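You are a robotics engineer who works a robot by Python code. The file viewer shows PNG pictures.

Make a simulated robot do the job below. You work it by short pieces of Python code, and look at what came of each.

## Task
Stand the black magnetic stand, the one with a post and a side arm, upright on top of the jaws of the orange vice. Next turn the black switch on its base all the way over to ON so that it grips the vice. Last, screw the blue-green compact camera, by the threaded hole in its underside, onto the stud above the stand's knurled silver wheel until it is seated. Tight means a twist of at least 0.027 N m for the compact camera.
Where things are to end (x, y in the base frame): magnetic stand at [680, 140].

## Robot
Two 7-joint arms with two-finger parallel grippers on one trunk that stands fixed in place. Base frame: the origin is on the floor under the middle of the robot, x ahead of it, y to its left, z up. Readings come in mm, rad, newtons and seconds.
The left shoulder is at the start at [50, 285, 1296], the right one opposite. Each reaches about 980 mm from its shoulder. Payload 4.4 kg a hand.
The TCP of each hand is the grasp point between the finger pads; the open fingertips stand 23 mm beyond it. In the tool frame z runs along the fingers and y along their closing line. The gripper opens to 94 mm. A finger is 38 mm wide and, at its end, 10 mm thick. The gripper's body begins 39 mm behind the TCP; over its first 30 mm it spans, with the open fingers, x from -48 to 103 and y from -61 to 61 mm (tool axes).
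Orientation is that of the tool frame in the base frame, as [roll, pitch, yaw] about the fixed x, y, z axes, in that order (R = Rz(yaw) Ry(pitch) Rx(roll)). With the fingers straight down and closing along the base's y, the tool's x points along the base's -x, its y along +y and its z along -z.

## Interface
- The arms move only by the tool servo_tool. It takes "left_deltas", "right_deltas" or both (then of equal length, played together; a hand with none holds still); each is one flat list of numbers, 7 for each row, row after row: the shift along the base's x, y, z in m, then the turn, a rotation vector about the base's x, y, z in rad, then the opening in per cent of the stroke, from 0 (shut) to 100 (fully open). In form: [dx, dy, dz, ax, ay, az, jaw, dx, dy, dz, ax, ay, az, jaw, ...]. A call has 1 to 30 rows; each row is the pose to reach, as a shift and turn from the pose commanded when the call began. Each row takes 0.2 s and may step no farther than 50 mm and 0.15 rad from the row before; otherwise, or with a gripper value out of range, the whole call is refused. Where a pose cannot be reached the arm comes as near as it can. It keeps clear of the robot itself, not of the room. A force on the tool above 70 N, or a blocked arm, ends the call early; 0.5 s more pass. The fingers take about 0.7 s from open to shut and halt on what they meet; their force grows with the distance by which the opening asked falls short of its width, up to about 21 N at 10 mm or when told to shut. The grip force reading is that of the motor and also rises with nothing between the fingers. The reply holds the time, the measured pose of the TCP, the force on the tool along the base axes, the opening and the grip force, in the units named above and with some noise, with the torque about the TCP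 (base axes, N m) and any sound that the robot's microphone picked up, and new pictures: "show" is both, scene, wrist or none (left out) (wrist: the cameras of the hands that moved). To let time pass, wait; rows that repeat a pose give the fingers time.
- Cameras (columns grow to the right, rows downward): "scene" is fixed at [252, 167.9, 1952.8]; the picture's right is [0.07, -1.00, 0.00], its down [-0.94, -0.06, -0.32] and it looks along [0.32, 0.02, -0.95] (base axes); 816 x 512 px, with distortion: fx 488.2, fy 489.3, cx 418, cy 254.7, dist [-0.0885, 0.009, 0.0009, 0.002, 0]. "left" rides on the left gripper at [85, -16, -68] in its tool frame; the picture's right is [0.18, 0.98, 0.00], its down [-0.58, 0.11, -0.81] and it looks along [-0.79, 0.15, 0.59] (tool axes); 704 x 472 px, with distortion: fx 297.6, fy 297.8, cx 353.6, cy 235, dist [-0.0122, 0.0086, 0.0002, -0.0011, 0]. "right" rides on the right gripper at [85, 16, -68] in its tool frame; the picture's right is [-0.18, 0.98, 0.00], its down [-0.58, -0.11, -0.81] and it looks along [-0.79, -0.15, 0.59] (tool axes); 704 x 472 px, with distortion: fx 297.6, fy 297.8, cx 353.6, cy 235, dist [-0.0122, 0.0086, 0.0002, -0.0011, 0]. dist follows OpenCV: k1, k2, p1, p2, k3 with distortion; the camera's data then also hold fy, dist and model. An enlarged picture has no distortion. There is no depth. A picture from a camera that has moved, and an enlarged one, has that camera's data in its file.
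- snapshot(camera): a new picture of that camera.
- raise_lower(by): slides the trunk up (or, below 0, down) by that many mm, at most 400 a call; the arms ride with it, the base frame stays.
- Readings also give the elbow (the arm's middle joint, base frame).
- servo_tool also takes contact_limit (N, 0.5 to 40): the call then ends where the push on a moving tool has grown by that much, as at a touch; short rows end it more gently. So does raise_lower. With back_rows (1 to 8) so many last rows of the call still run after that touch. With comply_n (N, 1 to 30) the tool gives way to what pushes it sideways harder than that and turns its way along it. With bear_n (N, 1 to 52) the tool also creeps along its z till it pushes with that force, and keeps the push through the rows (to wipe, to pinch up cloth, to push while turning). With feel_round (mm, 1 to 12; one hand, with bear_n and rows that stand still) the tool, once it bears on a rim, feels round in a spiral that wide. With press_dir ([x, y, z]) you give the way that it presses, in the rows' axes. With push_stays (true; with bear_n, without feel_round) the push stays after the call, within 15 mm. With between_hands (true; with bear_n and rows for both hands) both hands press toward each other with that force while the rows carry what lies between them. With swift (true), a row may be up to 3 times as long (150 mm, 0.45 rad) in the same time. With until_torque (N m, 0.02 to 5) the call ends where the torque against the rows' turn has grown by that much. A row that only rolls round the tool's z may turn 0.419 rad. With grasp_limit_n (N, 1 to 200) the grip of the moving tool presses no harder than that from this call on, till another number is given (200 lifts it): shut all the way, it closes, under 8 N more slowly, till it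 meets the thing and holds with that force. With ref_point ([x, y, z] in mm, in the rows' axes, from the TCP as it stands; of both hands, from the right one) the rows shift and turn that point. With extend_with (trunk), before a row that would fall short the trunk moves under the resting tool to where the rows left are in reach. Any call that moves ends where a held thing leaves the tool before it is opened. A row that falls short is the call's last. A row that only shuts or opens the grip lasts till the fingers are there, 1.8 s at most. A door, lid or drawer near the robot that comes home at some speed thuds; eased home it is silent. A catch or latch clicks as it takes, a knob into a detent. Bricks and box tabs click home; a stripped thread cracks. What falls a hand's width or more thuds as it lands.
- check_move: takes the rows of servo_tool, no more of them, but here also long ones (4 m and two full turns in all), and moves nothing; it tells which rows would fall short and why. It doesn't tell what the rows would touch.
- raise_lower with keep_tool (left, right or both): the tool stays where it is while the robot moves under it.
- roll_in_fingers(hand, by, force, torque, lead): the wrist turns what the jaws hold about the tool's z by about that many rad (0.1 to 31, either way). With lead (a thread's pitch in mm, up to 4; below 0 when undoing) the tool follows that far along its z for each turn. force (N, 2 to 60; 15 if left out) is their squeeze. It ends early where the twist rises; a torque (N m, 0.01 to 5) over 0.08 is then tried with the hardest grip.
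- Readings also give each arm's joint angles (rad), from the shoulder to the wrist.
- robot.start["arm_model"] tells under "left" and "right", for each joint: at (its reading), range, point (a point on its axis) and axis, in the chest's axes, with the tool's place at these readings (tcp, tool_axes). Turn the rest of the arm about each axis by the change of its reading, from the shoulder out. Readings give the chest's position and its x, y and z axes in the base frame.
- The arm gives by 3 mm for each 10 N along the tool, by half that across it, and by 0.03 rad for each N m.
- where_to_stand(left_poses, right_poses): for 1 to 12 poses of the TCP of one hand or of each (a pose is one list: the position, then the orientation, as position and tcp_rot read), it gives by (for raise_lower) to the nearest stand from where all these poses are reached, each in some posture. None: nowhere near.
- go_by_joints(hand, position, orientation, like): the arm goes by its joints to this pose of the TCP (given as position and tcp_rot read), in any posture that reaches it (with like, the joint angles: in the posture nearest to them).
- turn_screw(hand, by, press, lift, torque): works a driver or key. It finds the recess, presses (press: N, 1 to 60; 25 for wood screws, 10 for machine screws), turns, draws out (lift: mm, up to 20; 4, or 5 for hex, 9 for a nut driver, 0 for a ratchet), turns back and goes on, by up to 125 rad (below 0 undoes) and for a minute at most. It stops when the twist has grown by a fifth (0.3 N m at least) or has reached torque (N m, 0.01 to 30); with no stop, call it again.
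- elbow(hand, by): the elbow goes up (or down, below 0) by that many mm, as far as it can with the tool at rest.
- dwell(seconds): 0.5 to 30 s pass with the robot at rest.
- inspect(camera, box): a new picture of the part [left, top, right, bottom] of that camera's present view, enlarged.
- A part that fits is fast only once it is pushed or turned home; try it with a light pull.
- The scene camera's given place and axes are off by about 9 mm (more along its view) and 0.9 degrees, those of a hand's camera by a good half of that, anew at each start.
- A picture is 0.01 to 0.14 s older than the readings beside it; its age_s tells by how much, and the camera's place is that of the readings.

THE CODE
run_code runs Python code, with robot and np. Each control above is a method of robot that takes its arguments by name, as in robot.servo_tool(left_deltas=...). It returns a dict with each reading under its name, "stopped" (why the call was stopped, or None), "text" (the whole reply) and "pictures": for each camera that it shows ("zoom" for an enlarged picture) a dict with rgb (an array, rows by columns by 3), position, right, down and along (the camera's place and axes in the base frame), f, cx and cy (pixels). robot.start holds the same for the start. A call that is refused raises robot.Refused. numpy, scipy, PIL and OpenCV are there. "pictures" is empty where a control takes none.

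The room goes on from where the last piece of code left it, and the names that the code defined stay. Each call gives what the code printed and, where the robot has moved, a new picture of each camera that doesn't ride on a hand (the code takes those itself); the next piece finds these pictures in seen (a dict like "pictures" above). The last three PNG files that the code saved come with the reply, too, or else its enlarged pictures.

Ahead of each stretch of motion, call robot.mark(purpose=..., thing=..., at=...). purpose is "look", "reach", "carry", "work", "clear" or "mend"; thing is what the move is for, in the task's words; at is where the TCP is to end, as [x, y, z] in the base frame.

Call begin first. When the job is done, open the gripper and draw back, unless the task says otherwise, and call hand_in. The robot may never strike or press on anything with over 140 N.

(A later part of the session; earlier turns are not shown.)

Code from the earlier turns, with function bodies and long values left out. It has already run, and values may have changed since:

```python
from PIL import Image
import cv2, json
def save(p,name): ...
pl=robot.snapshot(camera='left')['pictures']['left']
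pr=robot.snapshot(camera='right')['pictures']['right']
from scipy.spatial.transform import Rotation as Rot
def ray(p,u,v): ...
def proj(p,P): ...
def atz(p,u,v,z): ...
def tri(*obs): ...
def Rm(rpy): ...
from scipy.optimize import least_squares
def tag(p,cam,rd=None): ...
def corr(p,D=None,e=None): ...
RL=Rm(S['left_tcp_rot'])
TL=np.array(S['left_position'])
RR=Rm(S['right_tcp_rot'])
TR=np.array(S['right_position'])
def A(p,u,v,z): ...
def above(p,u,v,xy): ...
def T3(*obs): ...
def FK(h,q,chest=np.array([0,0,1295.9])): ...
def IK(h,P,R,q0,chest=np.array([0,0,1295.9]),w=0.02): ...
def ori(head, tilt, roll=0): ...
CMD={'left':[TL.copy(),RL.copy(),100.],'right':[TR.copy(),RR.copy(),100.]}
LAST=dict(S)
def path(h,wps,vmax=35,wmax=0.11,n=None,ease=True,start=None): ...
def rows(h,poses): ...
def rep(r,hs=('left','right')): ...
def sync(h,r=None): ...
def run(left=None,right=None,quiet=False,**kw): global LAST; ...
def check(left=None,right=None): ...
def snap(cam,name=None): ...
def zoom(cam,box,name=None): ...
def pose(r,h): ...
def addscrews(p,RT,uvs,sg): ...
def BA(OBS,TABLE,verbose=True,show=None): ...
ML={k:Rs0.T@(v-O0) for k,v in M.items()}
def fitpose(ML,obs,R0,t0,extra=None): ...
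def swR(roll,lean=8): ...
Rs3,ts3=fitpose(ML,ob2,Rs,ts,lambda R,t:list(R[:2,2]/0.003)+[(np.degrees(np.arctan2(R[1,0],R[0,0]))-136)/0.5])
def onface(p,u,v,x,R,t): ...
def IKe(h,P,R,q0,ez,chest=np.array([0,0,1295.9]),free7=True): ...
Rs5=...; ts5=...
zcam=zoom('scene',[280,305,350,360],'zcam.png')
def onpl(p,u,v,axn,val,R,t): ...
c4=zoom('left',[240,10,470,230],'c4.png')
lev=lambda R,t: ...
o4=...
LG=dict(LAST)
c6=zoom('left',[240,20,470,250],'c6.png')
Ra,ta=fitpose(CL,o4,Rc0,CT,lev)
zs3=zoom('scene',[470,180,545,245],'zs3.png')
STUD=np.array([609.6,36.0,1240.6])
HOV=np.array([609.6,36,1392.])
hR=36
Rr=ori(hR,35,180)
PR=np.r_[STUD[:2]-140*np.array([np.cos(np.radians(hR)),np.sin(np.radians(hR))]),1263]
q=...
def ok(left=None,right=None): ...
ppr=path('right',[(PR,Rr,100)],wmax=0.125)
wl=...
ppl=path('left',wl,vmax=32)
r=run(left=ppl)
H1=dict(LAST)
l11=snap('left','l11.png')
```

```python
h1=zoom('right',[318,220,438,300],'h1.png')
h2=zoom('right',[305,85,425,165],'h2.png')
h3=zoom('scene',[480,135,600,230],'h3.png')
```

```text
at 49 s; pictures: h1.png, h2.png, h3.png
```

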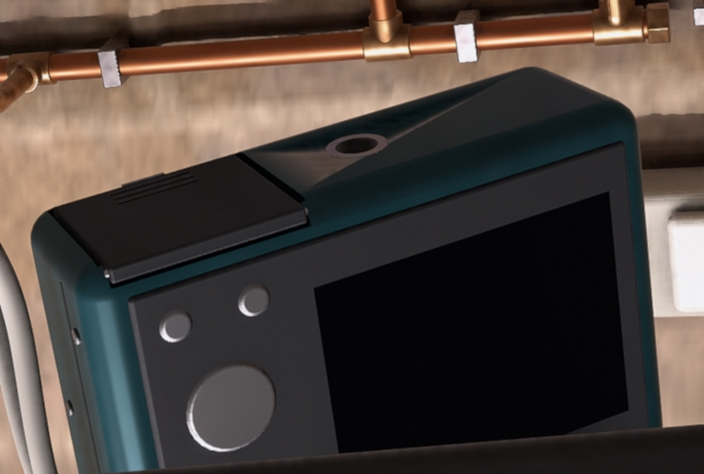

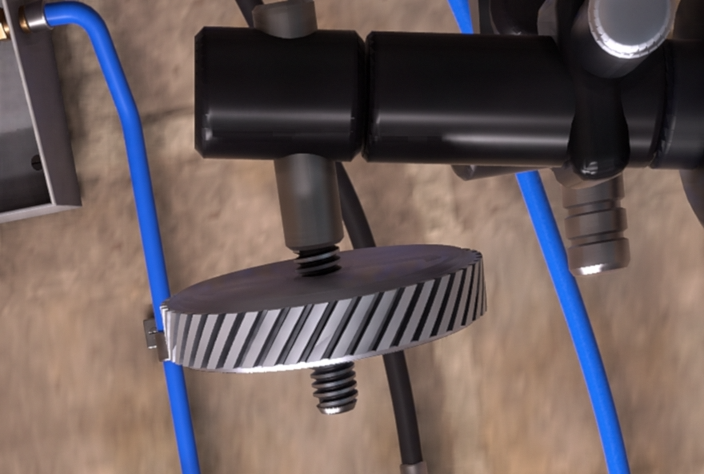

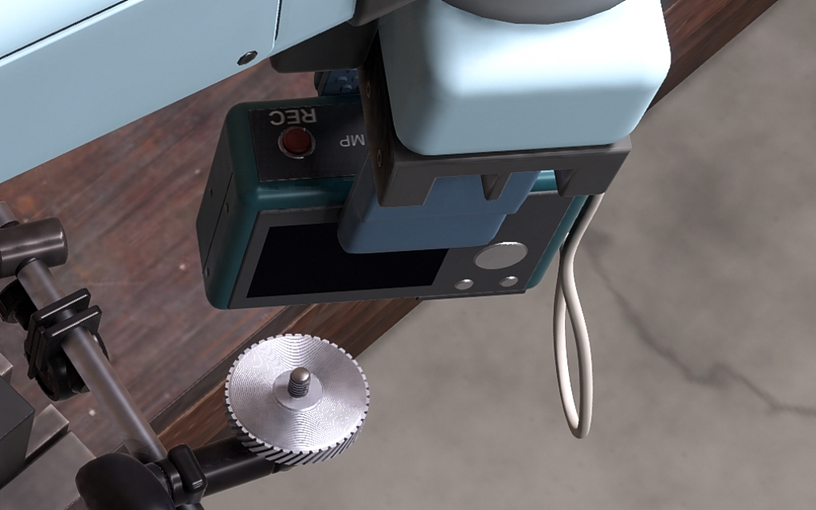

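```python
from PIL import ImageDraw
def circ(C,a,r,n=720):
    a=a/np.linalg.norm(a); u=np.cross(a,[1,0,0]); u/=np.linalg.norm(u); v=np.cross(a,u); t=np.linspace(0,2*np.pi,n)
    return C+r*(np.outer(np.cos(t),u)+np.outer(np.sin(t),v))
def projn(p,P):
    q=np.atleast_2d(P)-p['position']; z=q@p['along']; return np.c_[p['f']*(q@p['right'])/z+p['cx'],p['f']*(q@p['down'])/z+p['cy']]
def sdist(poly,pts):
    out=[]
    for x in pts:
        a=poly[:-1]; d=poly[1:]-a; t=np.clip(((x-a)*d).sum(1)/(d*d).sum(1),0,1); e=x-(a+t[:,None]*d); i=np.argmin((e*e).sum(1))
        out.append(np.linalg.norm(e[i])*np.sign(d[i,0]*e[i,1]-d[i,1]*e[i,0]))
    return out
def brightedge(p,c,rmin,rmax,angs,thr=150):
    g=cv2.GaussianBlur(np.asarray(p['rgb']).astype(np.float32).min(2),(0,0),0.7); out=[]
    for a in np.radians(angs):
        rr=np.arange(rmax,rmin,-0.25); xs=c[0]+rr*np.cos(a); ys=c[1]+rr*np.sin(a)
        v=cv2.remap(g,xs[None].astype(np.float32),ys[None].astype(np.float32),cv2.INTER_LINEAR)[0]; i=np.argmax(v>thr); out.append((xs[i],ys[i]))
    return np.array(out)
hb=np.array([(175,293),(230,272),(300,259),(400,245),(460,246),(165,306),(200,315),(260,313),(330,303),(400,286),(460,266),(481,252)],float)
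ht=np.array([(170,360),(220,373),(280,372),(340,363),(400,349),(460,330),(486,312)],float)
st=np.array([(400,222),(614,218),(505,132),(507,310),(432,157),(583,157),(432,284),(583,282)],float)
def wheelfit(x,det=False):
    C=x[:3]; a=np.array([x[3],x[4],1.]); a/=np.linalg.norm(a); r,th,sl=x[5:8]
    pr_=corr(h2); ps_=corr(zs3); r_=[]
    r_+=sdist(projn(pr_,circ(C-a*th,a,r)),hb)+sdist(projn(pr_,circ(C,a,r)),ht)
    r_+=list(np.array(sdist(projn(ps_,circ(C,a,r))+x[8:10],st)))
    r_+=list(projn(pr_,C+a*sl)[0]-(337,409))+list((projn(ps_,C+a*sl)[0]+x[8:10]-(511,193))/1.5)
    ln=projn(pr_,np.array([C-a*k for k in np.linspace(0,70,50)])); r_+=sdist(ln,np.array([(304.5,160),(314,243),(284,8)]))
    r_+=list(x[8:10]/5)
    return np.array(r_)
s=least_squares(wheelfit,[608,36,1232,0.15,0.05,22,8,9,0,0],x_scale=[1,1,1,.01,.01,1,1,1,1,1]); print(s.x,s.fun.round(1)); print(np.sqrt(np.diag(np.linalg.inv(s.jac.T@s.jac)))*1.3)
WC=s.x[:3]; WA=np.array([s.x[3],s.x[4],1.]); WA/=np.linalg.norm(WA); TIP=WC+WA*s.x[7]
print('tilt',np.degrees(np.arccos(WA[2])),'toward',np.degrees(np.arctan2(WA[1],WA[0])),'tip',TIP)
def overlay(p,polys,name,off=(0,0),k=2):
    im=Image.fromarray(np.asarray(p['rgb']).astype(np.uint8)); im=im.resize((im.width*k,im.height*k),Image.LANCZOS); d=ImageDraw.Draw(im)
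    for P in polys: d.line([tuple(q) for q in (projn(corr(p),P)+off+0.5)*k],fill=(0,255,0),width=1)
    im.save(name)
pol=[circ(WC,WA,s.x[5]),circ(WC-WA*s.x[6],WA,s.x[5]),np.array([WC-WA*50,TIP])]
overlay(h2,pol,'o1.png'); overlay(zs3,pol,'o2.png',s.x[8:10])
```

```text
[ 608.476   37.126 1229.154    0.143    0.076   21.745    7.425   10.263    9.158    5.774] [ 0.8 -1.3  0.9 -0.   1.5  3.  -0.8 -1.9 -1.3  1.3  2.5  0.1 -0.7  0.3 -1.6 -0.6  0.9  0.9  0.8  0.2  0.8  0.6  1.5 -1.5  3.7  2.7 -2.3  1.  -0.4  0.5 -1.
  1.1 -0.9  1.9  1.8  1.2]
[0.974 0.592 0.09  0.003 0.003 0.093 0.103 0.2   2.921 4.466]
tilt 9.20342868051376 toward 27.865311870555182 tip [ 609.927   37.893 1239.285]
at 49 s; pictures: o1.png, o2.png
```

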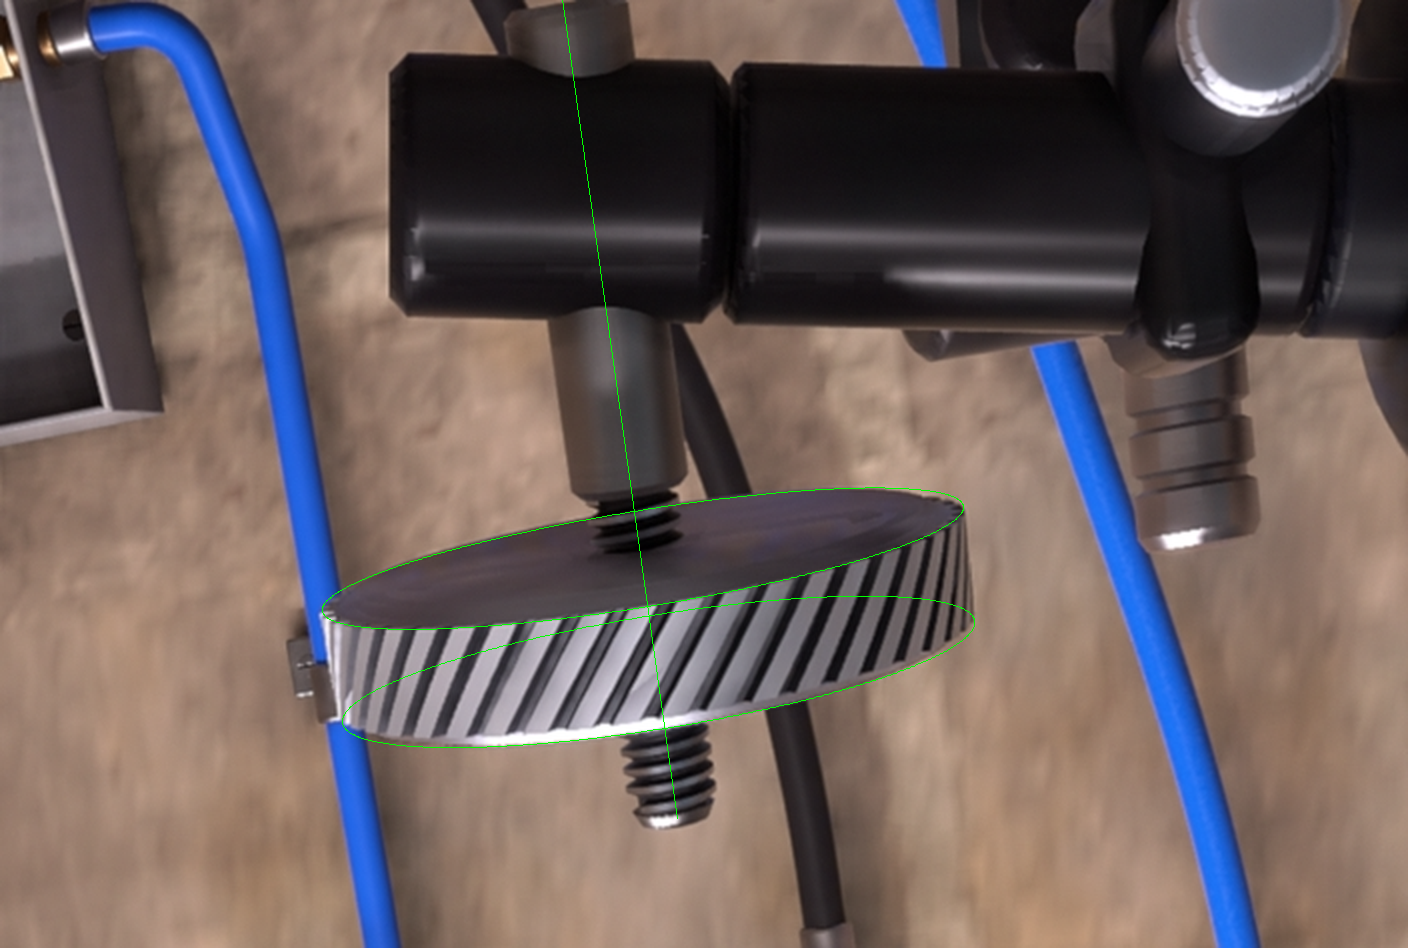

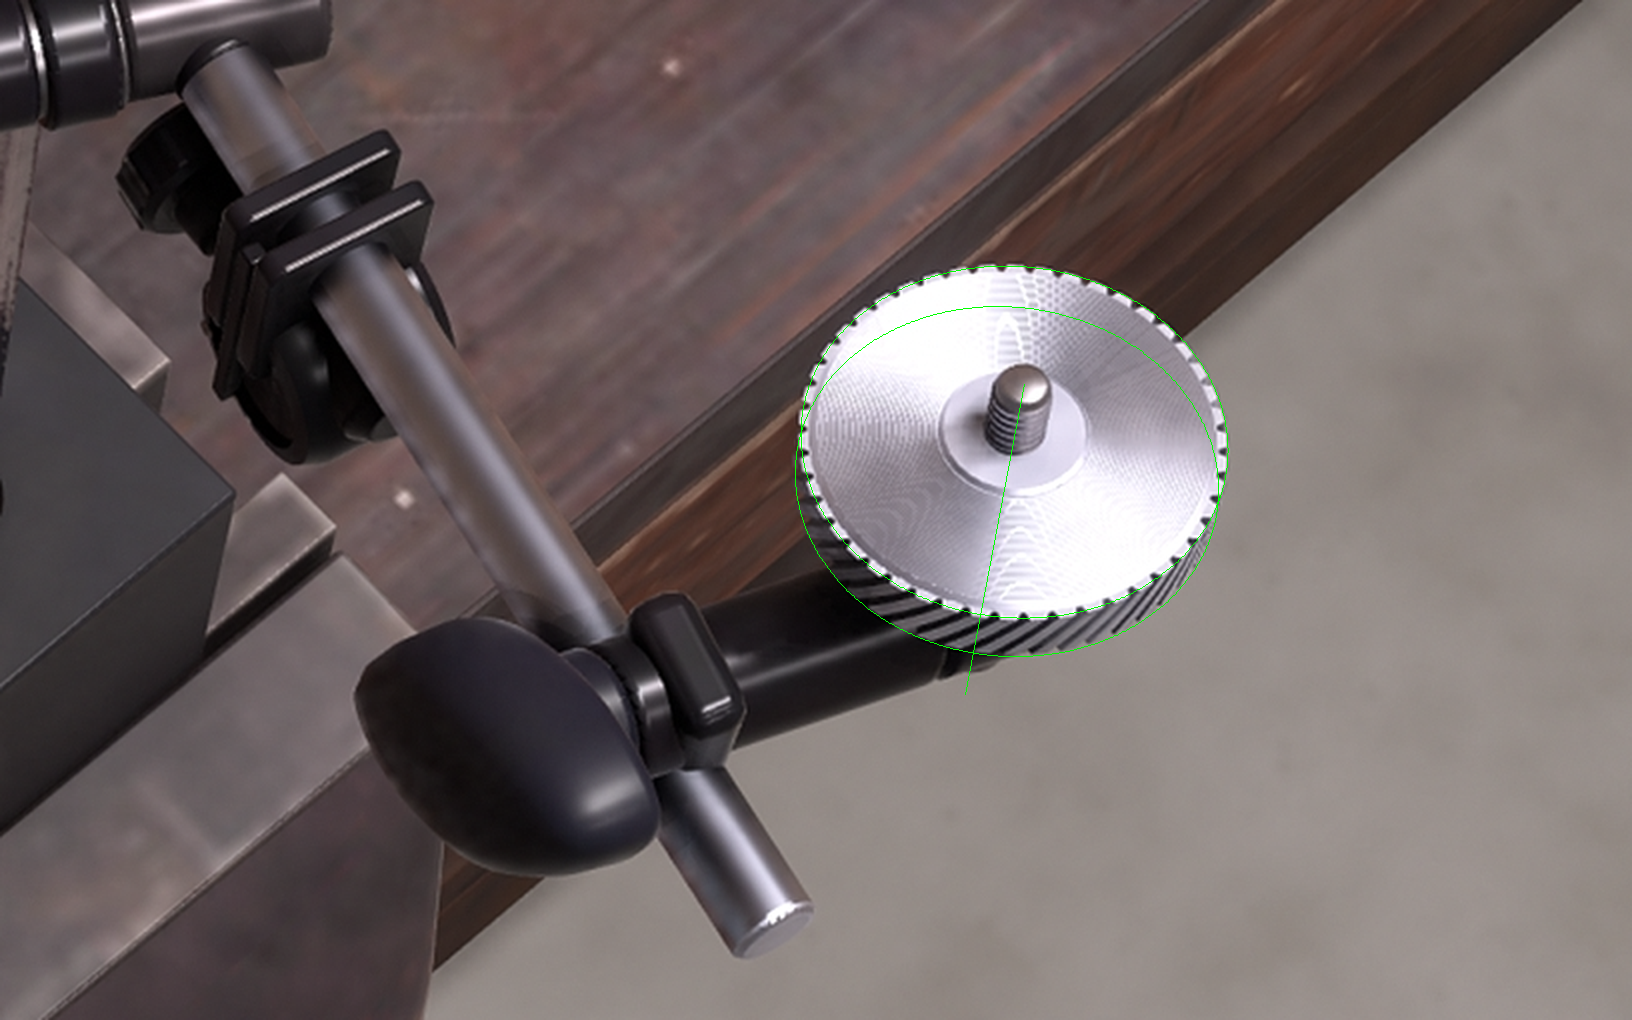

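```python
c9=zoom('left',[240,20,470,250],'c9.png')
R,T=pose(H1,'left')
Rc=R@Rot.from_rotvec(np.radians([0.95,-0.37,-0.1])).as_matrix()@np.diag([1,-1,-1]); tc=T+R@[-1.25,-0.3,13.0]
pairs=dict(btn1=((175,327),(508,281)),btn2=((254,301),(464,285)),pad=((232,408),(501,255)),scrBR=((314,289),(433,285)),scrBL=((610,191),(245,298)),scrTL=((628,410),(270,227)),plBL=((624,143),(229,307)))
for k,(a,b) in pairs.items():
    X,e=T3((h1,*a),(h3,*b)); print(k,(Rc.T@(X-tc)).round(1),e,'right only',onpl(h1,*a,1,-16.3,Rc,tc),'scene only',onpl(h3,*b,1,-16.3,Rc,tc))
print('REC scene',onpl(h3,297,142,2,0.3,Rc,tc))
for y in (-2,0,2): print('hole',onpl(h1,356,145,1,y,Rc,tc))
for z in (-60,-61,-62): print(z,'hole',onpl(h1,356,145,2,z,Rc,tc),'ring',[onpl(h1,*uv,2,z,Rc,tc) for uv in ((326,151),(387,140))],'door',[onpl(h1,*uv,2,z-0.8,Rc,tc) for uv in ((50,212),(236,152),(305,206),(104,270))],'far edge',onpl(h1,400,104,2,z+0.3,Rc,tc))
h1b=zoom('right',[352,225,408,263],'h1b.png')
```

```text
btn1 [ 37.8 -19.7 -49.7] [0.3, 0.3] right only [ 36.5 -16.3 -48.3] scene only [ 40.5 -16.3 -56.5]
btn2 [ 25.9 -19.9 -49.9] [0.4, 0.4] right only [ 24.3 -16.3 -48.4] scene only [ 28.7 -16.3 -57.2]
pad [ 31.8 -19.2 -34.8] [0.5, 0.5] right only [ 30.4 -16.3 -33.5] scene only [ 34.3 -16.3 -40.4]
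scrBR [ 17.  -20.  -48.7] [0.6, 0.6] right only [ 15.  -16.3 -47.2] scene only [ 20.  -16.3 -55.9]
scrBL [-33.  -19.9 -49. ] [0.3, 0.3] right only [-35.6 -16.3 -47.4] scene only [-31.  -16.3 -56.3]
scrTL [-32.8 -18.5 -11.6] [0.3, 0.3] right only [-34.5 -16.3 -10.3] scene only [-31.6 -16.3 -15.5]
plBL [-36.3 -19.3 -55.5] [0.6, 0.6] right only [-39.  -16.3 -54.3] scene only [-34.6 -16.3 -61.3]
REC scene [-25.6  -1.2   0.3]
hole [ -1.3  -2.  -61.1]
hole [ -2.1   0.  -60.4]
hole [ -3.    2.  -59.6]
-60 hole [ -2.6   1.  -60. ] ring [array([  2. ,   2.3, -60. ]), array([ -7.1,  -0.8, -60. ])] door [array([ 44.8,   9. , -60.8]), array([ 13.3,  11.2, -60.8]), array([ 15.1, -18.4, -60.8]), array([ 45.6, -19. , -60.8])] far edge [-17.2  14.1 -59.7]
-61 hole [ -1.4  -1.6 -61. ] ring [array([  3.1,  -0.4, -61. ]), array([ -5.8,  -3.4, -61. ])] door [array([ 45.4,   6.2, -61.8]), array([ 14.3,   8.4, -61.8]), array([ 16.1, -20.9, -61.8]), array([ 46.2, -21.5, -61.8])] far edge [-15.9  11.3 -60.7]
-62 hole [ -0.3  -4.3 -62. ] ring [array([  4.2,  -3. , -62. ]), array([ -4.6,  -6. , -62. ])] door [array([ 46. ,   3.5, -62.8]), array([ 15.3,   5.6, -62.8]), array([ 17.1, -23.3, -62.8]), array([ 46.8, -23.9, -62.8])] far edge [-14.5   8.5 -61.7]
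at 49 s; pictures: c9.png, h1b.png
```

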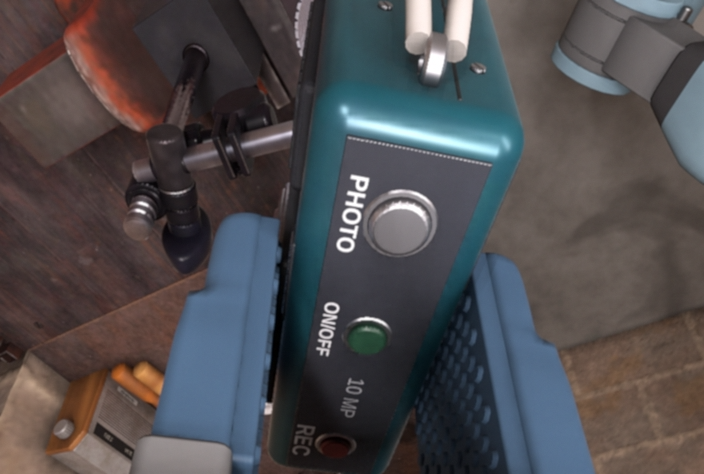

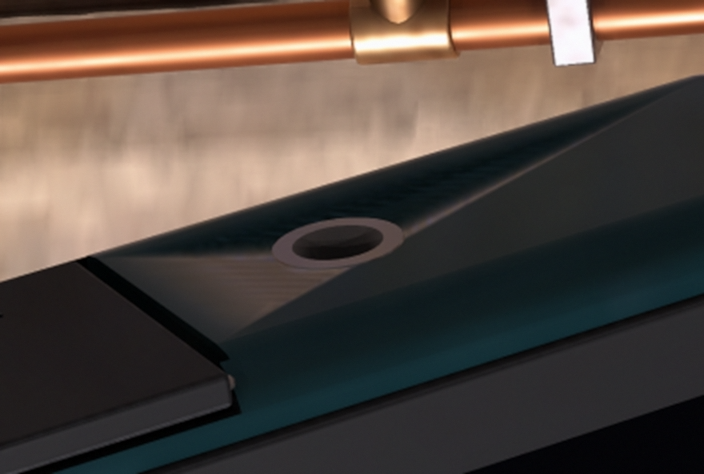

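```python
h3b=zoom('scene',[498,148,580,200],'h3b.png')
h1c=zoom('right',[318,245,388,298],'h1c.png')
c10=zoom('left',[320,0,450,110],'c10.png')
```

```text
at 49 s; pictures: h3b.png, h1c.png, c10.png
```

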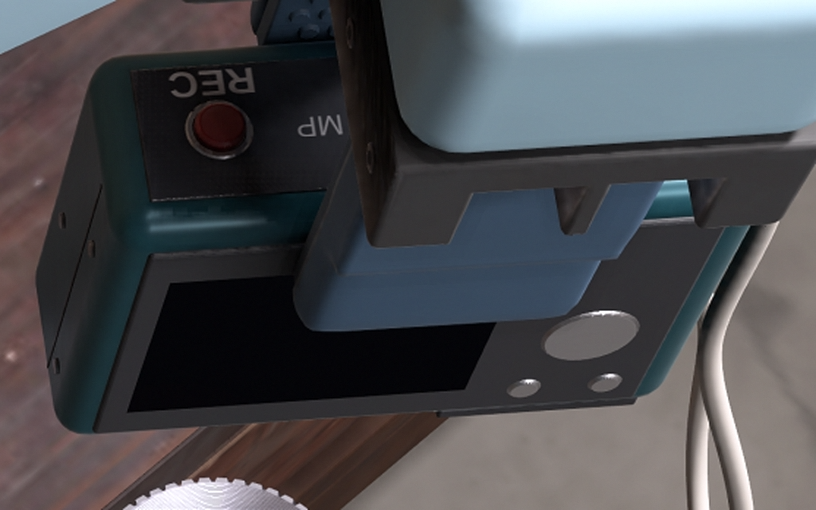

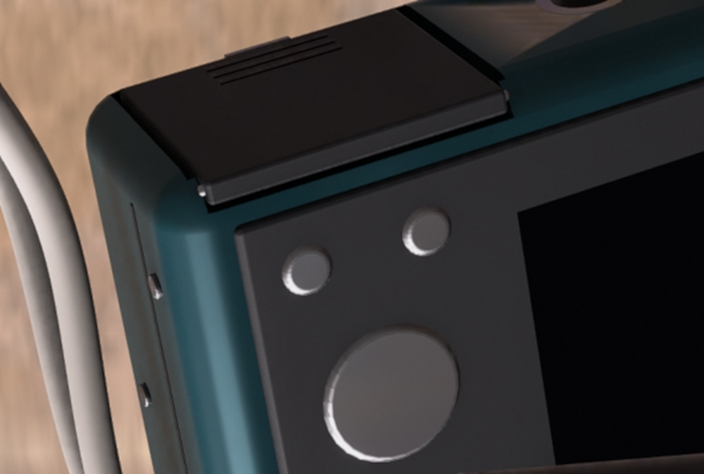

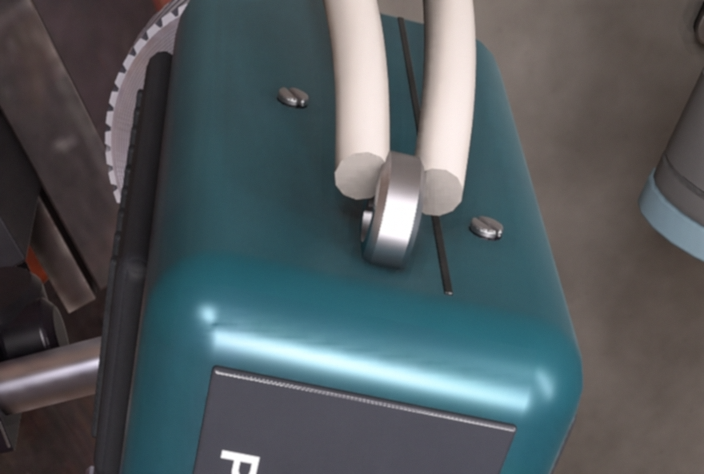

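```python
par0=dict(a=41.4,b=10.4,xe=46.5,ys=-4.2,z1=-6.5,z2=-54,yb=-8.5,za=-17,zb=-45,yf=6,zm=-30,x1=-35,x2=15,yk=-16.3,zs1=-11,zs2=-48,xp=40,zp1=-6,zp2=-54,bx1=36,bx2=24,bz=-48,px=30,pz=-33,xh=-2,yh=0,H=60,rr=4.7,rx=29.4,ox=5.2)
def feat(g):
    return dict(cPF=[g['a'],g['b'],0],cPB=[g['a'],-g['b'],0],cRF=[-g['a'],g['b'],0],cRB=[-g['a'],-g['b'],0],cph=[g['rx'],0,.3],crec=[-g['rx'],0.2,.3],con=[g['ox'],0.2,.3],
     sPt=[g['xe'],g['ys'],g['z1']],sPb=[g['xe'],g['ys'],g['z2']],sRt=[-g['xe'],g['ys'],g['z1']],sRb=[-g['xe'],g['ys'],g['z2']],
     Pbt=[g['xe']+.5,g['yb'],g['za']],Pbb=[g['xe']+.5,g['yb'],g['zb']],Pfm=[g['xe']+.5,g['yf'],g['zm']],Rbt=[-g['xe']-.5,g['yb'],g['za']],Rbb=[-g['xe']-.5,g['yb'],g['zb']],Rfm=[-g['xe']-.5,g['yf'],g['zm']],
     TL=[g['x1'],g['yk'],g['zs1']],BL=[g['x1'],g['yk'],g['zs2']],TR=[g['x2'],g['yk'],g['zs1']],BR=[g['x2'],g['yk'],g['zs2']],
     pTL=[-g['xp'],g['yk'],g['zp1']],pBL=[-g['xp'],g['yk'],g['zp2']],pTR=[g['xp'],g['yk'],g['zp1']],pBR=[g['xp'],g['yk'],g['zp2']],
     btn1=[g['bx1'],g['yk']-.5,g['bz']],btn2=[g['bx2'],g['yk']-.5,g['bz']],pad=[g['px'],g['yk']-.5,g['pz']],hole=[g['xh'],g['yh'],-g['H']])
GB={'l':[(c10,'sPt',448,293),(c10,'sPb',401,18),(c10,'Pbt',487,227),(c10,'Pfm',293,97),(c10,'cPF',214,367),(c10,'cPB',516,426),(c9,'cph',401,223),(c9,'con',367,336),(c9,'crec',335,444)],
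's':[(h3b,'cRF',132,70),(h3b,'cRB',150,200),(h3b,'crec',219,129),(h3b,'sRt',101,187),(h3b,'sRb',48,367),(h3b,'Rbt',91,247),(h3b,'Rbb',55,367),(h3b,'Rfm',62,219),(h3b,'TL',169,284),(h3b,'BL',127,412),(h3b,'BR',465,389),(h3b,'pTL',149,255),(h3b,'pBL',100,428),(h3b,'pBR',636,394),(h3b,'pTR',722,229),(h3b,'btn2',524,388),(h3b,'btn1',605,382),(h3b,'pad',591,335)],
'r':[(h1c,'sPb',132,203),(h1c,'Pbb',155,285),(h1c,'Pfm',146,394),(h1c,'pBR',240,232),(h1c,'BR',517,212),(h1c,'btn1',308,271),(h1c,'btn2',428,232),(h1c,'pad',392,394),(h1,'BL',610,191),(h1,'TL',628,410),(h1,'pBL',624,143),(h1b,'hole',338,242)]}
GA={'s':[(zcam,'cPF',481,111),(zcam,'cPB',532,181),(zcam,'cRF',187,337),(zcam,'cRB',237,399),(zcam,'cph',464,178),(zcam,'crec',251,332),(zcam,'TL',279,412),(zcam,'TR',456,285),(zcam,'BR',487,311),(zcam,'BL',316,439),(zcam,'pad',527,264),(zcam,'btn2',519,290),(zcam,'btn1',558,260)],
'l':o4+[(c4,'sPt',444,52),(c4,'Pbt',463,30)]}
keys=list(par0)
def camfit(x):
    g=dict(zip(keys,x)); F={k:np.array(v,float) for k,v in feat(g).items()}; y=x[len(keys):]; r=[]
    RB=Rot.from_rotvec(y[3:6]).as_matrix()@Rc; tB=tc+y[:3]; RA=Rot.from_euler('z',y[9]).as_matrix()@Ra; tA=ta+y[6:9]; i=10
    for G,R_,t_ in ((GB,RB,tB),(GA,RA,tA)):
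        for c,ob_ in G.items():
            e=y[i:i+6]; i+=6; r+=list(e[:3]/(0.7 if c=='l' else 2))+list(e[3:]/0.004)
            Rg_=Rot.from_rotvec(e[3:]).as_matrix()@R_; tg=t_+e[:3]
            for p,k,u,v in ob_: r+=list((projn(corr(p),Rg_@F[k]+tg)[0]-[u,v])/np.hypot(1.2,p['f']*0.0004))
            if G is GB and c=='r':
                r+=list(np.array(sdist(projn(corr(h1b),circ(Rg_@F['hole']+tg,Rg_[:,2],g['rr'],200)),np.array([(273,251),(403,234),(335,218.5),(340,267)],float)))/1.2)
    r.append((g['H']-(g['z1']+g['z2'])*-1)/0.4); r.append((g['H']+g['zp1']+g['zp2'])/0.7)
    return np.array(r)
x0=np.r_[[par0[k] for k in keys],np.zeros(40)]
s=least_squares(camfit,x0,loss='soft_l1',x_scale='jac'); sd=np.sqrt(np.diag(np.linalg.inv(s.jac.T@s.jac)))
g=dict(zip(keys,s.x)); print({k:(round(v,1),round(e,1)) for (k,v),e in zip(g.items(),sd)}); y=s.x[len(keys):]; print(np.abs(s.fun).max(),np.sqrt((s.fun**2).mean()))
print('offsets',y[10:].reshape(-1,6)[:,:3].round(1),np.degrees(y[10:].reshape(-1,6)[:,3:]).round(2))
RB=Rot.from_rotvec(y[3:6]).as_matrix()@Rc; tB=tc+y[:3]; CF={k:np.array(v,float) for k,v in feat(g).items()}
R,T=pose(H1,'left'); Rin=R.T@RB; tin=R.T@(tB-T); hin=tin+Rin@CF['hole']
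print('in tool',tin,Rot.from_matrix(Rin@np.diag([1,-1,-1])).as_rotvec(degrees=True),'hole in tool',hin,'sd rot',np.degrees(sd[len(keys)+3:len(keys)+6]))
```

```text
{'a': (np.float64(40.9), np.float64(0.2)), 'b': (np.float64(10.2), np.float64(0.1)), 'xe': (np.float64(45.7), np.float64(0.2)), 'ys': (np.float64(-4.3), np.float64(0.1)), 'z1': (np.float64(-5.9), np.float64(0.4)), 'z2': (np.float64(-56.8), np.float64(0.5)), 'yb': (np.float64(-8.0), np.float64(0.1)), 'za': (np.float64(-15.9), np.float64(0.4)), 'zb': (np.float64(-49.9), np.float64(0.5)), 'yf': (np.float64(5.9), np.float64(0.1)), 'zm': (np.float64(-31.7), np.float64(0.5)), 'x1': (np.float64(-36.5), np.float64(0.2)), 'x2': (np.float64(13.1), np.float64(0.2)), 'yk': (np.float64(-16.0), np.float64(0.3)), 'zs1': (np.float64(-12.0), np.float64(0.6)), 'zs2': (np.float64(-49.6), np.float64(0.5)), 'xp': (np.float64(39.6), np.float64(0.2)), 'zp1': (np.float64(-7.4), np.float64(1.0)), 'zp2': (np.float64(-56.3), np.float64(0.5)), 'bx1': (np.float64(34.1), np.float64(0.2)), 'bx2': (np.float64(22.2), np.float64(0.2)), 'bz': (np.float64(-50.7), np.float64(0.5)), 'px': (np.float64(28.2), np.float64(0.2)), 'pz': (np.float64(-36.0), np.float64(0.5)), 'xh': (np.float64(-2.4), np.float64(0.7)), 'yh': (np.float64(-2.7), np.float64(1.5)), 'H': (np.float64(62.9), np.float64(0.9)), 'rr': (np.float64(4.6), np.float64(0.1)), 'rx': (np.float64(29.4), np.float64(0.2)), 'ox': (np.float64(5.4), np.float64(0.2))}
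3.6494464479040274 0.7764008424585042
offsets [[ 0.2  0.2  0.2]
 [-0.6 -1.3 -1. ]
 [-1.5 -0.2 -0.6]
 [ 2.1 -0.7  0.2]
 [-0.2  0.1 -0. ]] [[-0.11 -0.01  0.05]
 [-0.   -0.08 -0.19]
 [ 0.11  0.09  0.11]
 [ 0.04 -0.03  0.03]
 [-0.03  0.01 -0.03]]
in tool [ 1.811 -0.284 12.706] [-1.536 -0.071 -0.234] hole in tool [-0.63   4.106 75.49 ] sd rot [0.188 0.227 0.222]
at 49 s; pictures: none, as the robot has not moved
```

```python
def camR(p): 
    R=np.array([p['right'],p['down'],p['along']],float).T; U,_,Vt=np.linalg.svd(R); return U@Vt
MOUNT={'left':RL.T@camR(pl),'right':RR.T@camR(pr)}; MPOS={'left':RL.T@(pl['position']-TL),'right':RR.T@(pr['position']-TR)}
print(MOUNT['left'].round(3),MPOS)
def toolfrom(p):
    R=camR(p)@MOUNT[p['cam']].T; return R,np.array(p['position'])-R@np.array([85,-16 if p['cam']=='left' else 16,-68.])
for p in (c6,l11,c9,c10): R_,T_=toolfrom(p); print(T_.round(1),Rot.from_matrix(R_).as_euler('xyz').round(3))
print(LG['left_position'],H1['left_position'])
R,T=toolfrom(c10); print('top centre in tool',R.T@(tB+y[10:13]-T))
```

```text
[[ 0.185 -0.581 -0.792]
 [ 0.983  0.11   0.149]
 [ 0.001 -0.806  0.591]] {'left': array([ 84.924, -15.124, -68.409]), 'right': array([ 83.909,  15.591, -69.191])}
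[432.9 424.9 932.3] [ 3.138  0.001 -0.836]
[ 609.9   35.2 1392.1] [-3.14  -0.006 -1.438]
[ 609.9   35.2 1392.1] [-3.14  -0.006 -1.438]
[ 609.9   35.2 1392.1] [-3.14  -0.006 -1.438]
[431.8, 423.6, 932.7] [608.5, 36.8, 1392.3]
top centre in tool [-0.04   0.659 12.292]
at 49 s; pictures: none, as the robot has not moved
```

```python
Rin=R.T@RB; tin=R.T@(tB+y[10:13]-T); HL=np.array([-3.4,-0.7,-62.3]); hin=tin+Rin@HL; print(hin)
CMD['left'][0]=T.copy(); CMD['left'][1]=R.copy()
def Rtilt(a): 
    v=np.cross([0,0,1],a); return Rot.from_rotvec(v/np.linalg.norm(v)*np.arccos(a[2])).as_matrix()
def screwpose(phi,h):
    Rcam=Rtilt(WA)@Rot.from_euler('z',phi,degrees=True).as_matrix(); Rt=Rcam@Rin.T
    return TIP+WA*h-Rt@hin, Rt
PH0=-76
Pa,Ra_=screwpose(PH0,40); Pb,Rb_=screwpose(PH0,7)
pp=path('left',[(Pa,Ra_),(Pb,Rb_)],vmax=14,wmax=0.06)
print(Pb,len(pp))
assert ok(left=pp)
r=run(left=pp); print(r['text'][-350:])
k1=zoom('right',[310,115,420,190],'k1.png'); k2=zoom('scene',[485,160,580,225],'k2.png'); k3=zoom('left',[280,0,470,140],'k3.png')
```

```text
[-3.499  2.977 74.55 ]
[ 623.304   40.917 1319.809] 7
t 51.2 stopped: None
left [622.4, 40.9, 1320.5] [3.009, -0.039, -1.325] F [-0.1, -0.2, -1.9] T [0.02, -0.03, 0.02] w 33.1 20.5 
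   q [1.965, 0.297, -1.71, 1.365, 2.08, -1.627, 2.875] elb [426.6, 388.7, 1449.1]
2
right_grip_force: 0.0
right_joint angles: [1.58, 0.648, -1.401, 2.279, -2.286, 1.204, -2.019]
right_elbow: [398.2, -522.1, 1302.4]
left joints allow a turn about the tool's z of: [5.934, -0.175]
trunk travel left (down, up): [-375.0, 189.0]
chest position: [-0.9, -0.1, 1296.6]
chest axes: [[1.0, 0.0, -0.0002], [0.0, 1.0, 0.0], [0.0002, 0.0, 1.0]]
at 51 s; pictures: scene, k1.png, k2.png, k3.png
```

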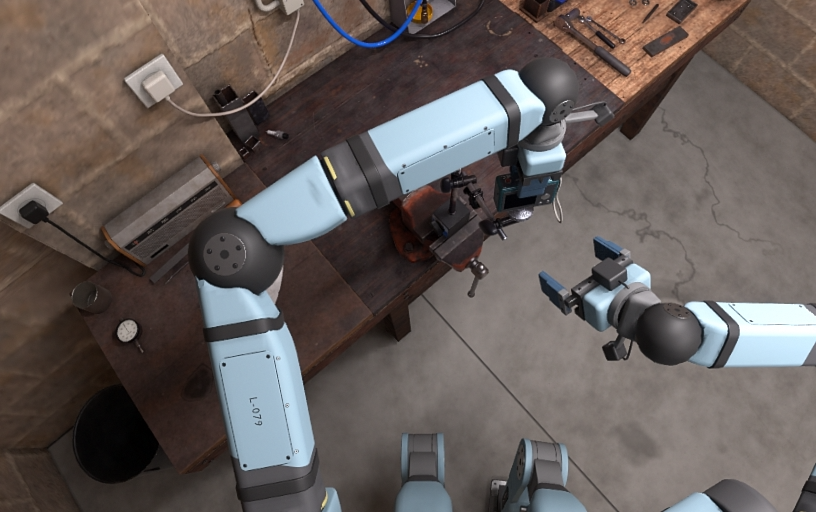

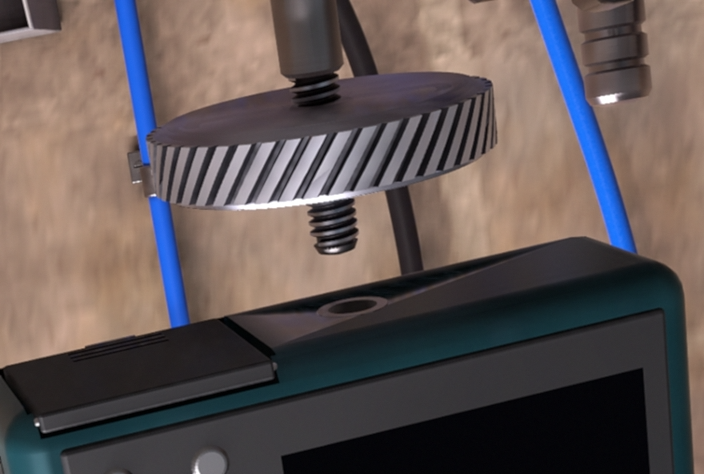

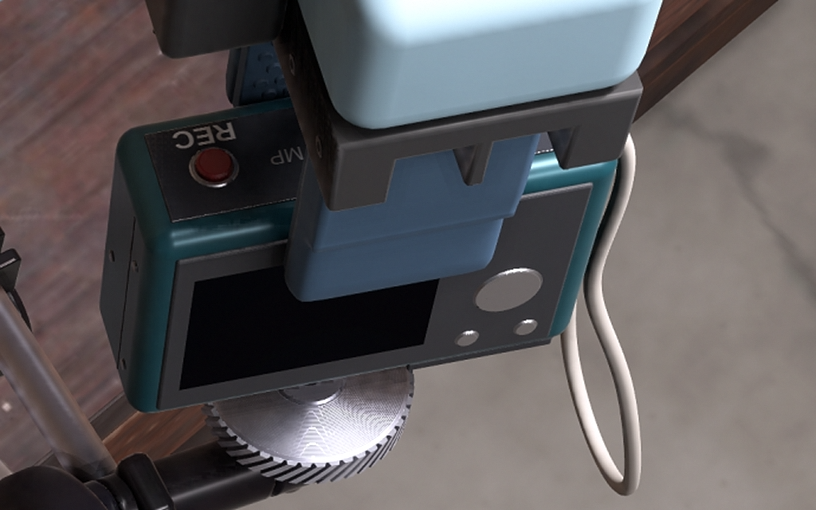

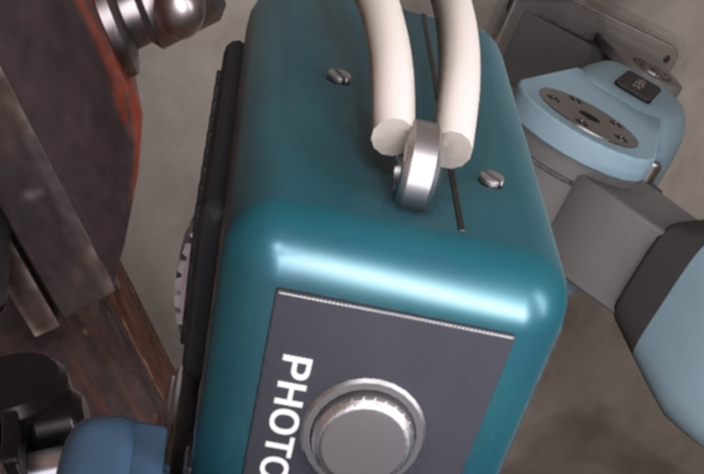

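```python
WR,WT,SL=21.75,7.4,10.3
def relfit(views,Rc_,tc_,freehole=True):
    # views: list of (pic, body points, wheel top pts, wheel bottom pts, tip uv)
    def f(x):
        C=WC+x[:3]; a=WA+np.r_[x[3:5],0]; a/=np.linalg.norm(a); Rb=Rot.from_rotvec(x[8:11]).as_matrix()@Rc_; tb=tc_+x[5:8]; r=[]
        F=dict(CF); F['hole']=HL+x[11:14]; r+=list(x[11:14]/[1.0,1.3,0.8]); r+=list(x[3:5]/0.004)
        for i,(p,body,wt,wb,tip) in enumerate(views):
            e=x[14+3*i:17+3*i]; r+=list(e/1.5); q=corr(p); sg=np.hypot(1.0,p['f']*0.0003)
            for k,u,v in body: r+=list((projn(q,Rb@F[k]+tb+e)[0]-[u,v])/sg)
            if len(wt): r+=list(np.array(sdist(projn(q,circ(C+e,a,WR,240)),np.array(wt,float)))/sg/1.3)
            if len(wb): r+=list(np.array(sdist(projn(q,circ(C+e-a*WT,a,WR,240)),np.array(wb,float)))/sg/1.3)
            if tip: r+=list((projn(q,C+e+a*SL)[0]-tip)/sg)
        return np.array(r)
    s=least_squares(f,np.zeros(14+3*len(views)),loss='soft_l1',x_scale='jac'); x=s.x
    def out(x):
        C=WC+x[:3]; a=WA+np.r_[x[3:5],0]; a/=np.linalg.norm(a); Rb=Rot.from_rotvec(x[8:11]).as_matrix()@Rc_; tb=tc_+x[5:8]
        return np.r_[Rb.T@(C+a*SL-tb)-(HL+x[11:14]),np.degrees((Rb.T@a)[:2]),Rb.T@(C+a*SL-tb)]
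    J=np.array([(out(x+np.eye(len(x))[i]*1e-5)-out(x))/1e-5 for i in range(len(x))]).T; sd=np.sqrt(np.diag(J@np.linalg.inv(s.jac.T@s.jac)@J.T))
    print('tip from hole (cam frame), axis lean deg, tip in cam frame',out(x).round(2),'\n sd',sd.round(2),'hole',(HL+x[11:14]).round(1),'rms',np.sqrt((s.fun**2).mean()).round(2),'max',np.abs(s.fun).max().round(1))
    print('wheel',WC+x[:3],x[3:5],'offs',x[14:].round(1))
    return out(x),x
R,T=toolfrom(k3); Rc_=R@Rin; tc_=T+R@tin; print(T,CMD['left'][0])
V=[(k1,[('hole',352,306),('BR',281,457),('BL',642,369),('pBL',662,309),('pBR',62,452),('btn2',210,463)],[(160,199),(210,209),(270,208),(340,198),(410,182),(470,161),(497,142)],[(160,126),(220,99),(270,87),(400,73),(465,73),(148,139),(200,147),(270,143),(340,132),(420,114),(475,93),(491,82)],(337,249)),
(k2,[('cRF',144,134),('cRB',172,222),('crec',213,167),('TL',196,281),('BL',179,390),('BR',424,345),('pTL',178,261),('pBL',160,407),('pBR',551,335),('pTR',592,183),('btn2',466,338),('btn1',526,327),('pad',508,289),('Rbt',135,266),('Rbb',123,363),('Rfm',112,256)],[(206,410),(225,440),(270,461),(320,463),(370,445),(405,410),(414,375)],[],None),
(k3,[('cPF',277,289),('cPB',516,336),('sPt',462,230),('sPb',424,15),('Pbt',491,179),('Pfm',338,76),('cph',363,432)],[(174.5,290),(181,255),(192,220),(178,320)],[],None)]
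o,x=relfit(V,Rc_,tc_)
o2_,x2=relfit(V[:2],Rc_,tc_); o3_,x3=relfit([V[0],V[2]],Rc_,tc_)
```

```text
[ 623.595   40.425 1322.017] [ 623.304   40.917 1319.809]
tip from hole (cam frame), axis lean deg, tip in cam frame [  0.72   0.71  -7.55  -0.19   0.02  -2.66  -0.2  -69.5 ] 
 sd [0.41 1.19 0.34 0.22 0.24 0.16 0.25 0.19] hole [ -3.4  -0.9 -61.9] rms 1.37 max 4.7
wheel [ 607.782   36.03  1230.198] [0.002 0.001] offs [-0.3  0.5 -1.3 -0.8 -0.5  0.   1.4 -0.   1.3]
tip from hole (cam frame), axis lean deg, tip in cam frame [  0.59   1.15  -7.45  -0.45  -0.04  -2.74   0.3  -69.46] 
 sd [0.41 1.22 0.34 0.22 0.49 0.17 0.39 0.2 ] hole [ -3.3  -0.9 -62. ] rms 1.36 max 4.4
wheel [ 607.47    36.391 1229.786] [0.001 0.001] offs [ 0.4  0.4 -0.9 -0.4 -0.4  0.9]
tip from hole (cam frame), axis lean deg, tip in cam frame [  0.83   0.63  -7.56  -0.03   0.03  -2.5   -0.28 -69.47] 
 sd [0.42 1.22 0.34 0.22 0.25 0.18 0.35 0.18] hole [ -3.3  -0.9 -61.9] rms 1.14 max 4.5
wheel [ 608.286   36.096 1230.127] [0.002 0.   ] offs [-0.8  0.3 -1.2  0.8 -0.3  1.2]
at 51 s; pictures: none, as the robot has not moved
```

```python
P,R,_=CMD['left']; Rcam=R@Rin
P1=P+Rcam@[0.95,0.1,0]
r=run(left=[(P1-WA*d,R,0) for d in (2,4,5.5,6.5,7.2,7.9,8.6,9.3,10,10.7,11.4,12)],contact_limit=2.5)
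print(r['text'][-300:])
k1=zoom('right',[325,125,405,180],'k1.png'); k3=zoom('left',[280,0,470,140],'k3.png')
R_,T_=toolfrom(k3); print(T_,(T-T_)@WA)
```

```text
t 53.6 stopped: stopped in row 9 (left hand): the force on the tool changed by as much as was asked; the commanded pose now lies on the row's line, as far along as the tool got
left [622.2, 40.0, 1312.0] [3.009, -0.039, -1.325] F [-0.3, 0.8, -1.0] T [0.02, -0.01, 0.0] w 31.2 20.7 
   q [1.955, 0.297, -1.712, 1.372, 2.073, -1.618, 2.878] elb [431.2, 389.4, 1446.1]
eft (down, up): [-375.0, 188.0]
chest position: [-1.0, -0.1, 1296.5]
chest axes: [[1.0, 0.0, -0.0001], [0.0, 1.0, 0.0], [0.0001, 0.0, 1.0]]
stopped in row 9 (left hand): the force on the tool changed by as much as was asked; the commanded pose now lies on the row's line, as far along as the tool got
[ 621.644   38.042 1312.327] 10.018578202651446
at 54 s; pictures: scene, k1.png, k3.png
```

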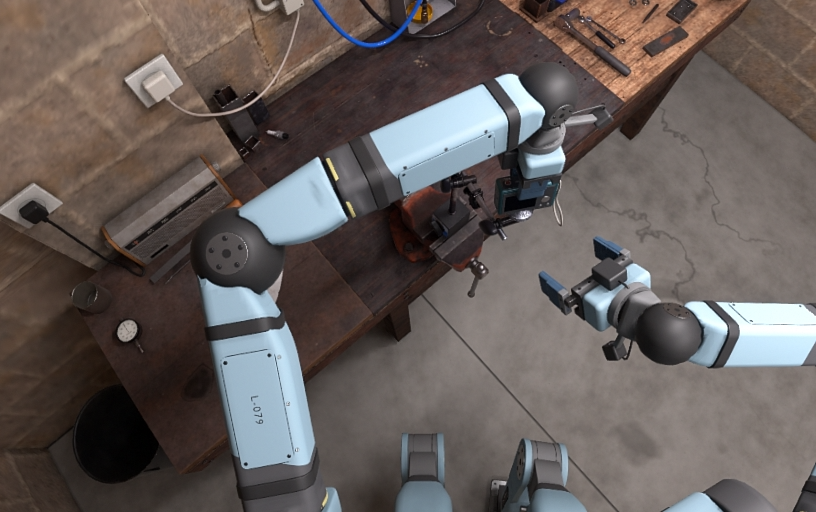

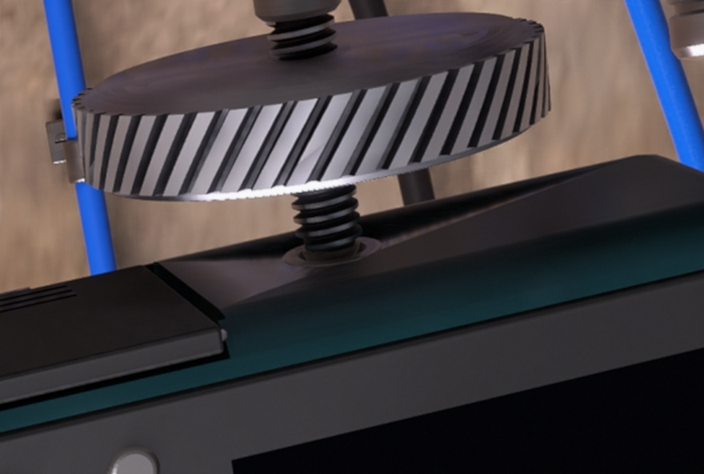

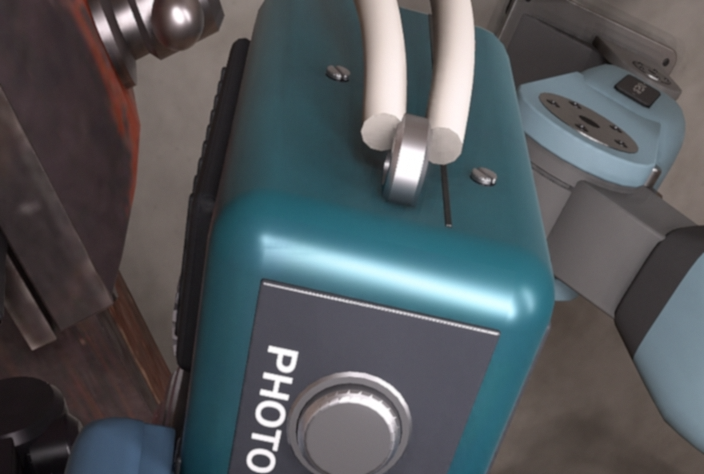

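```python
k1w=zoom('right',[310,115,430,215],'k1w.png'); k2=zoom('scene',[485,160,580,225],'k2.png'); k4=zoom('left',[240,20,470,250],'k4.png')
```

```text
at 54 s; pictures: k1w.png, k2.png, k4.png
```

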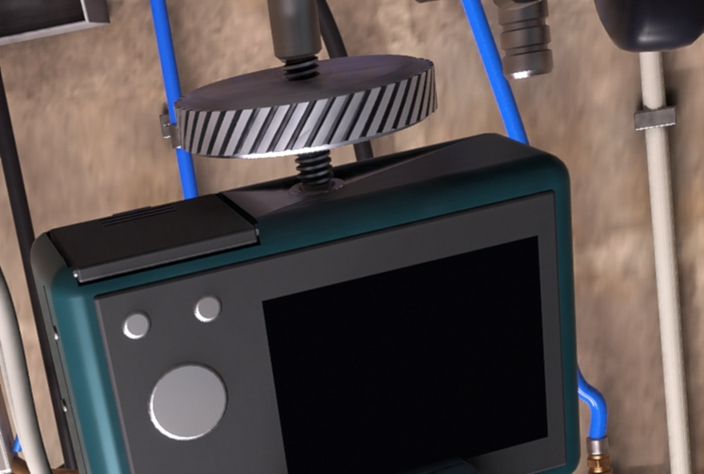

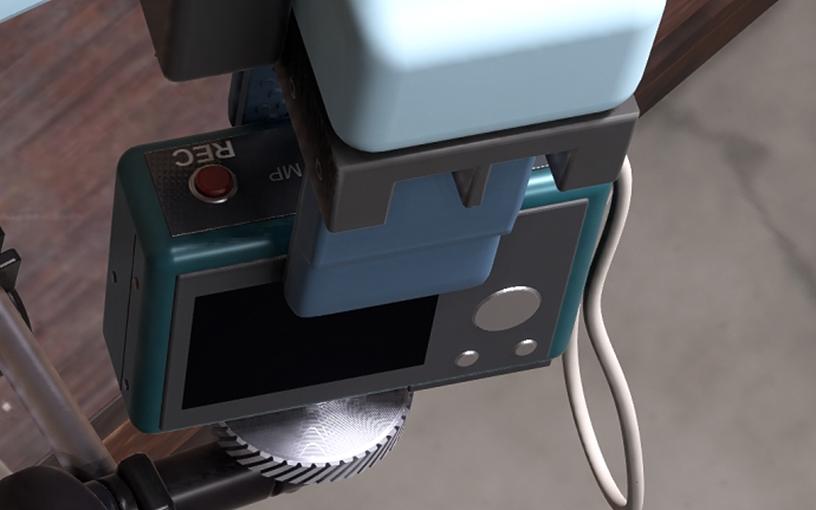

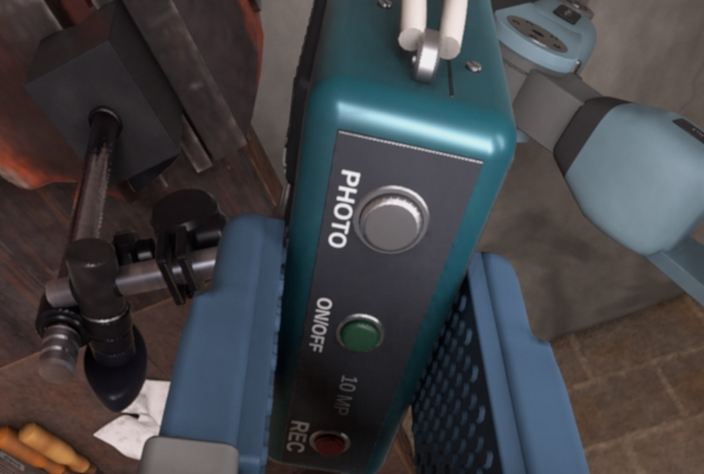

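```python
HL=np.array([-3.6,-0.3,-62.1])
R,T=toolfrom(k3); Rc_=R@Rin; tc_=T+R@tin
wt1=[(90,188),(160,199),(240,198),(330,187),(420,168),(500,141),(550,108)]; wb1=[(90,88),(170,51),(240,34),(420,14),(505,14),(74,106),(145,117),(240,111),(338,96),(448,72),(522,43),(544,27)]
V=[(k1,[('hole',331,251),('BR',233,460),('btn2',135,467)],wt1,wb1,None),
(k1w,[('hole',317,187),('BR',262,301),('BL',538,237),('TL',548,436),('pBL',554,191),('pBR',96,298),('btn2',207,308),('btn1',136,325),('pad',189,401),('Pbb',56,334),('Pfm',65,405)],[(190,153),(260,154),(340,144),(410,124)],[(230,74),(340,57),(230,110),(330,97),(400,80)],None),
(k2,[('cRF',144,151),('cRB',170,237),('crec',213,184),('TL',196,296),('BL',182,409),('BR',425,364),('pTL',177,277),('pBL',163,426),('pBR',551,355),('pTR',588,199),('btn2',467,358),('btn1',526,347),('pad',507,308),('Rbt',136,283),('Rbb',125,384),('Rfm',114,276)],[(225,440),(270,461),(320,463),(370,445),(405,410)],[],None),
(k3,[('cPF',262,279),('cPB',502,332),('sPt',448,226),('sPb',432,12),('Pbt',484,177),('Pfm',338,72),('cph',349,426)],[],[],None),
(k4,[('cPF',338,130),('cPB',485,161),('cph',392,219),('con',360,333),('crec',329,442)],[],[],None)]
o,x=relfit(V,Rc_,tc_)
Rb=Rot.from_rotvec(x[8:11]).as_matrix()@Rc_; tb=tc_+x[5:8]+x[23:26]
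print('in hand',Rot.from_matrix(R.T@Rb@np.diag([1,-1,-1])).as_rotvec(degrees=True),R.T@(tb-T),'hole',R.T@(tb+Rb@HL-T))
Rp_,tp_=fitpose(CF,[(p,k,u,v) for p,b,_,_,_ in V[3:] for k,u,v in b],Rc_,tc_)
print('left only',Rot.from_matrix(R.T@Rp_@np.diag([1,-1,-1])).as_rotvec(degrees=True),R.T@(tp_-T),'hole',R.T@(tp_+Rp_@HL-T))
print('axis in tool',R.T@WA)
```

```text
tip from hole (cam frame), axis lean deg, tip in cam frame [ -0.55   1.18   0.47  -0.11  -2.32  -4.05   0.77 -61.39] 
 sd [0.4  1.19 0.34 0.21 0.23 0.19 0.35 0.15] hole [ -3.5  -0.4 -61.9] rms 1.18 max 4.6
wheel [ 607.897   36.088 1229.234] [0.002 0.002] offs [ 1.5  1.7 -0.1 -0.7  0.5 -0.4 -0.4 -0.3  0.6 -0.  -0.7 -0.1 -0.  -0.8  0.1]
in hand [-3.672  0.066 -0.137] [ 0.082 -0.77  12.642] hole [-3.441  3.514 74.599]
t [ 620.8   37.3 1299.7] rpy [-11.4  -2.3 -75.7] up [0.181 0.086 0.98 ] sd [0.2 0.1 0.3] [0.1 0.2 0.2] res 1.1
left only [-3.612  0.194 -0.147] [ 0.109 -0.74  12.638] hole [-3.276  3.48  74.608]
axis in tool [-0.002 -0.021 -1.   ]
at 54 s; pictures: none, as the robot has not moved
```

```python
k5=zoom('right',[345,138,385,165]); im=np.asarray(k5['rgb']).astype(np.float32); Image.fromarray((255*(im/255)**0.6).astype(np.uint8)).save('k5.png'); print(k5['f'])
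k6=zoom('right',[320,170,450,290],'k6.png'); r4=snap('right','r4.png')
```

```text
4706.0
at 54 s; pictures: k5.png, k6.png, r4.png
```

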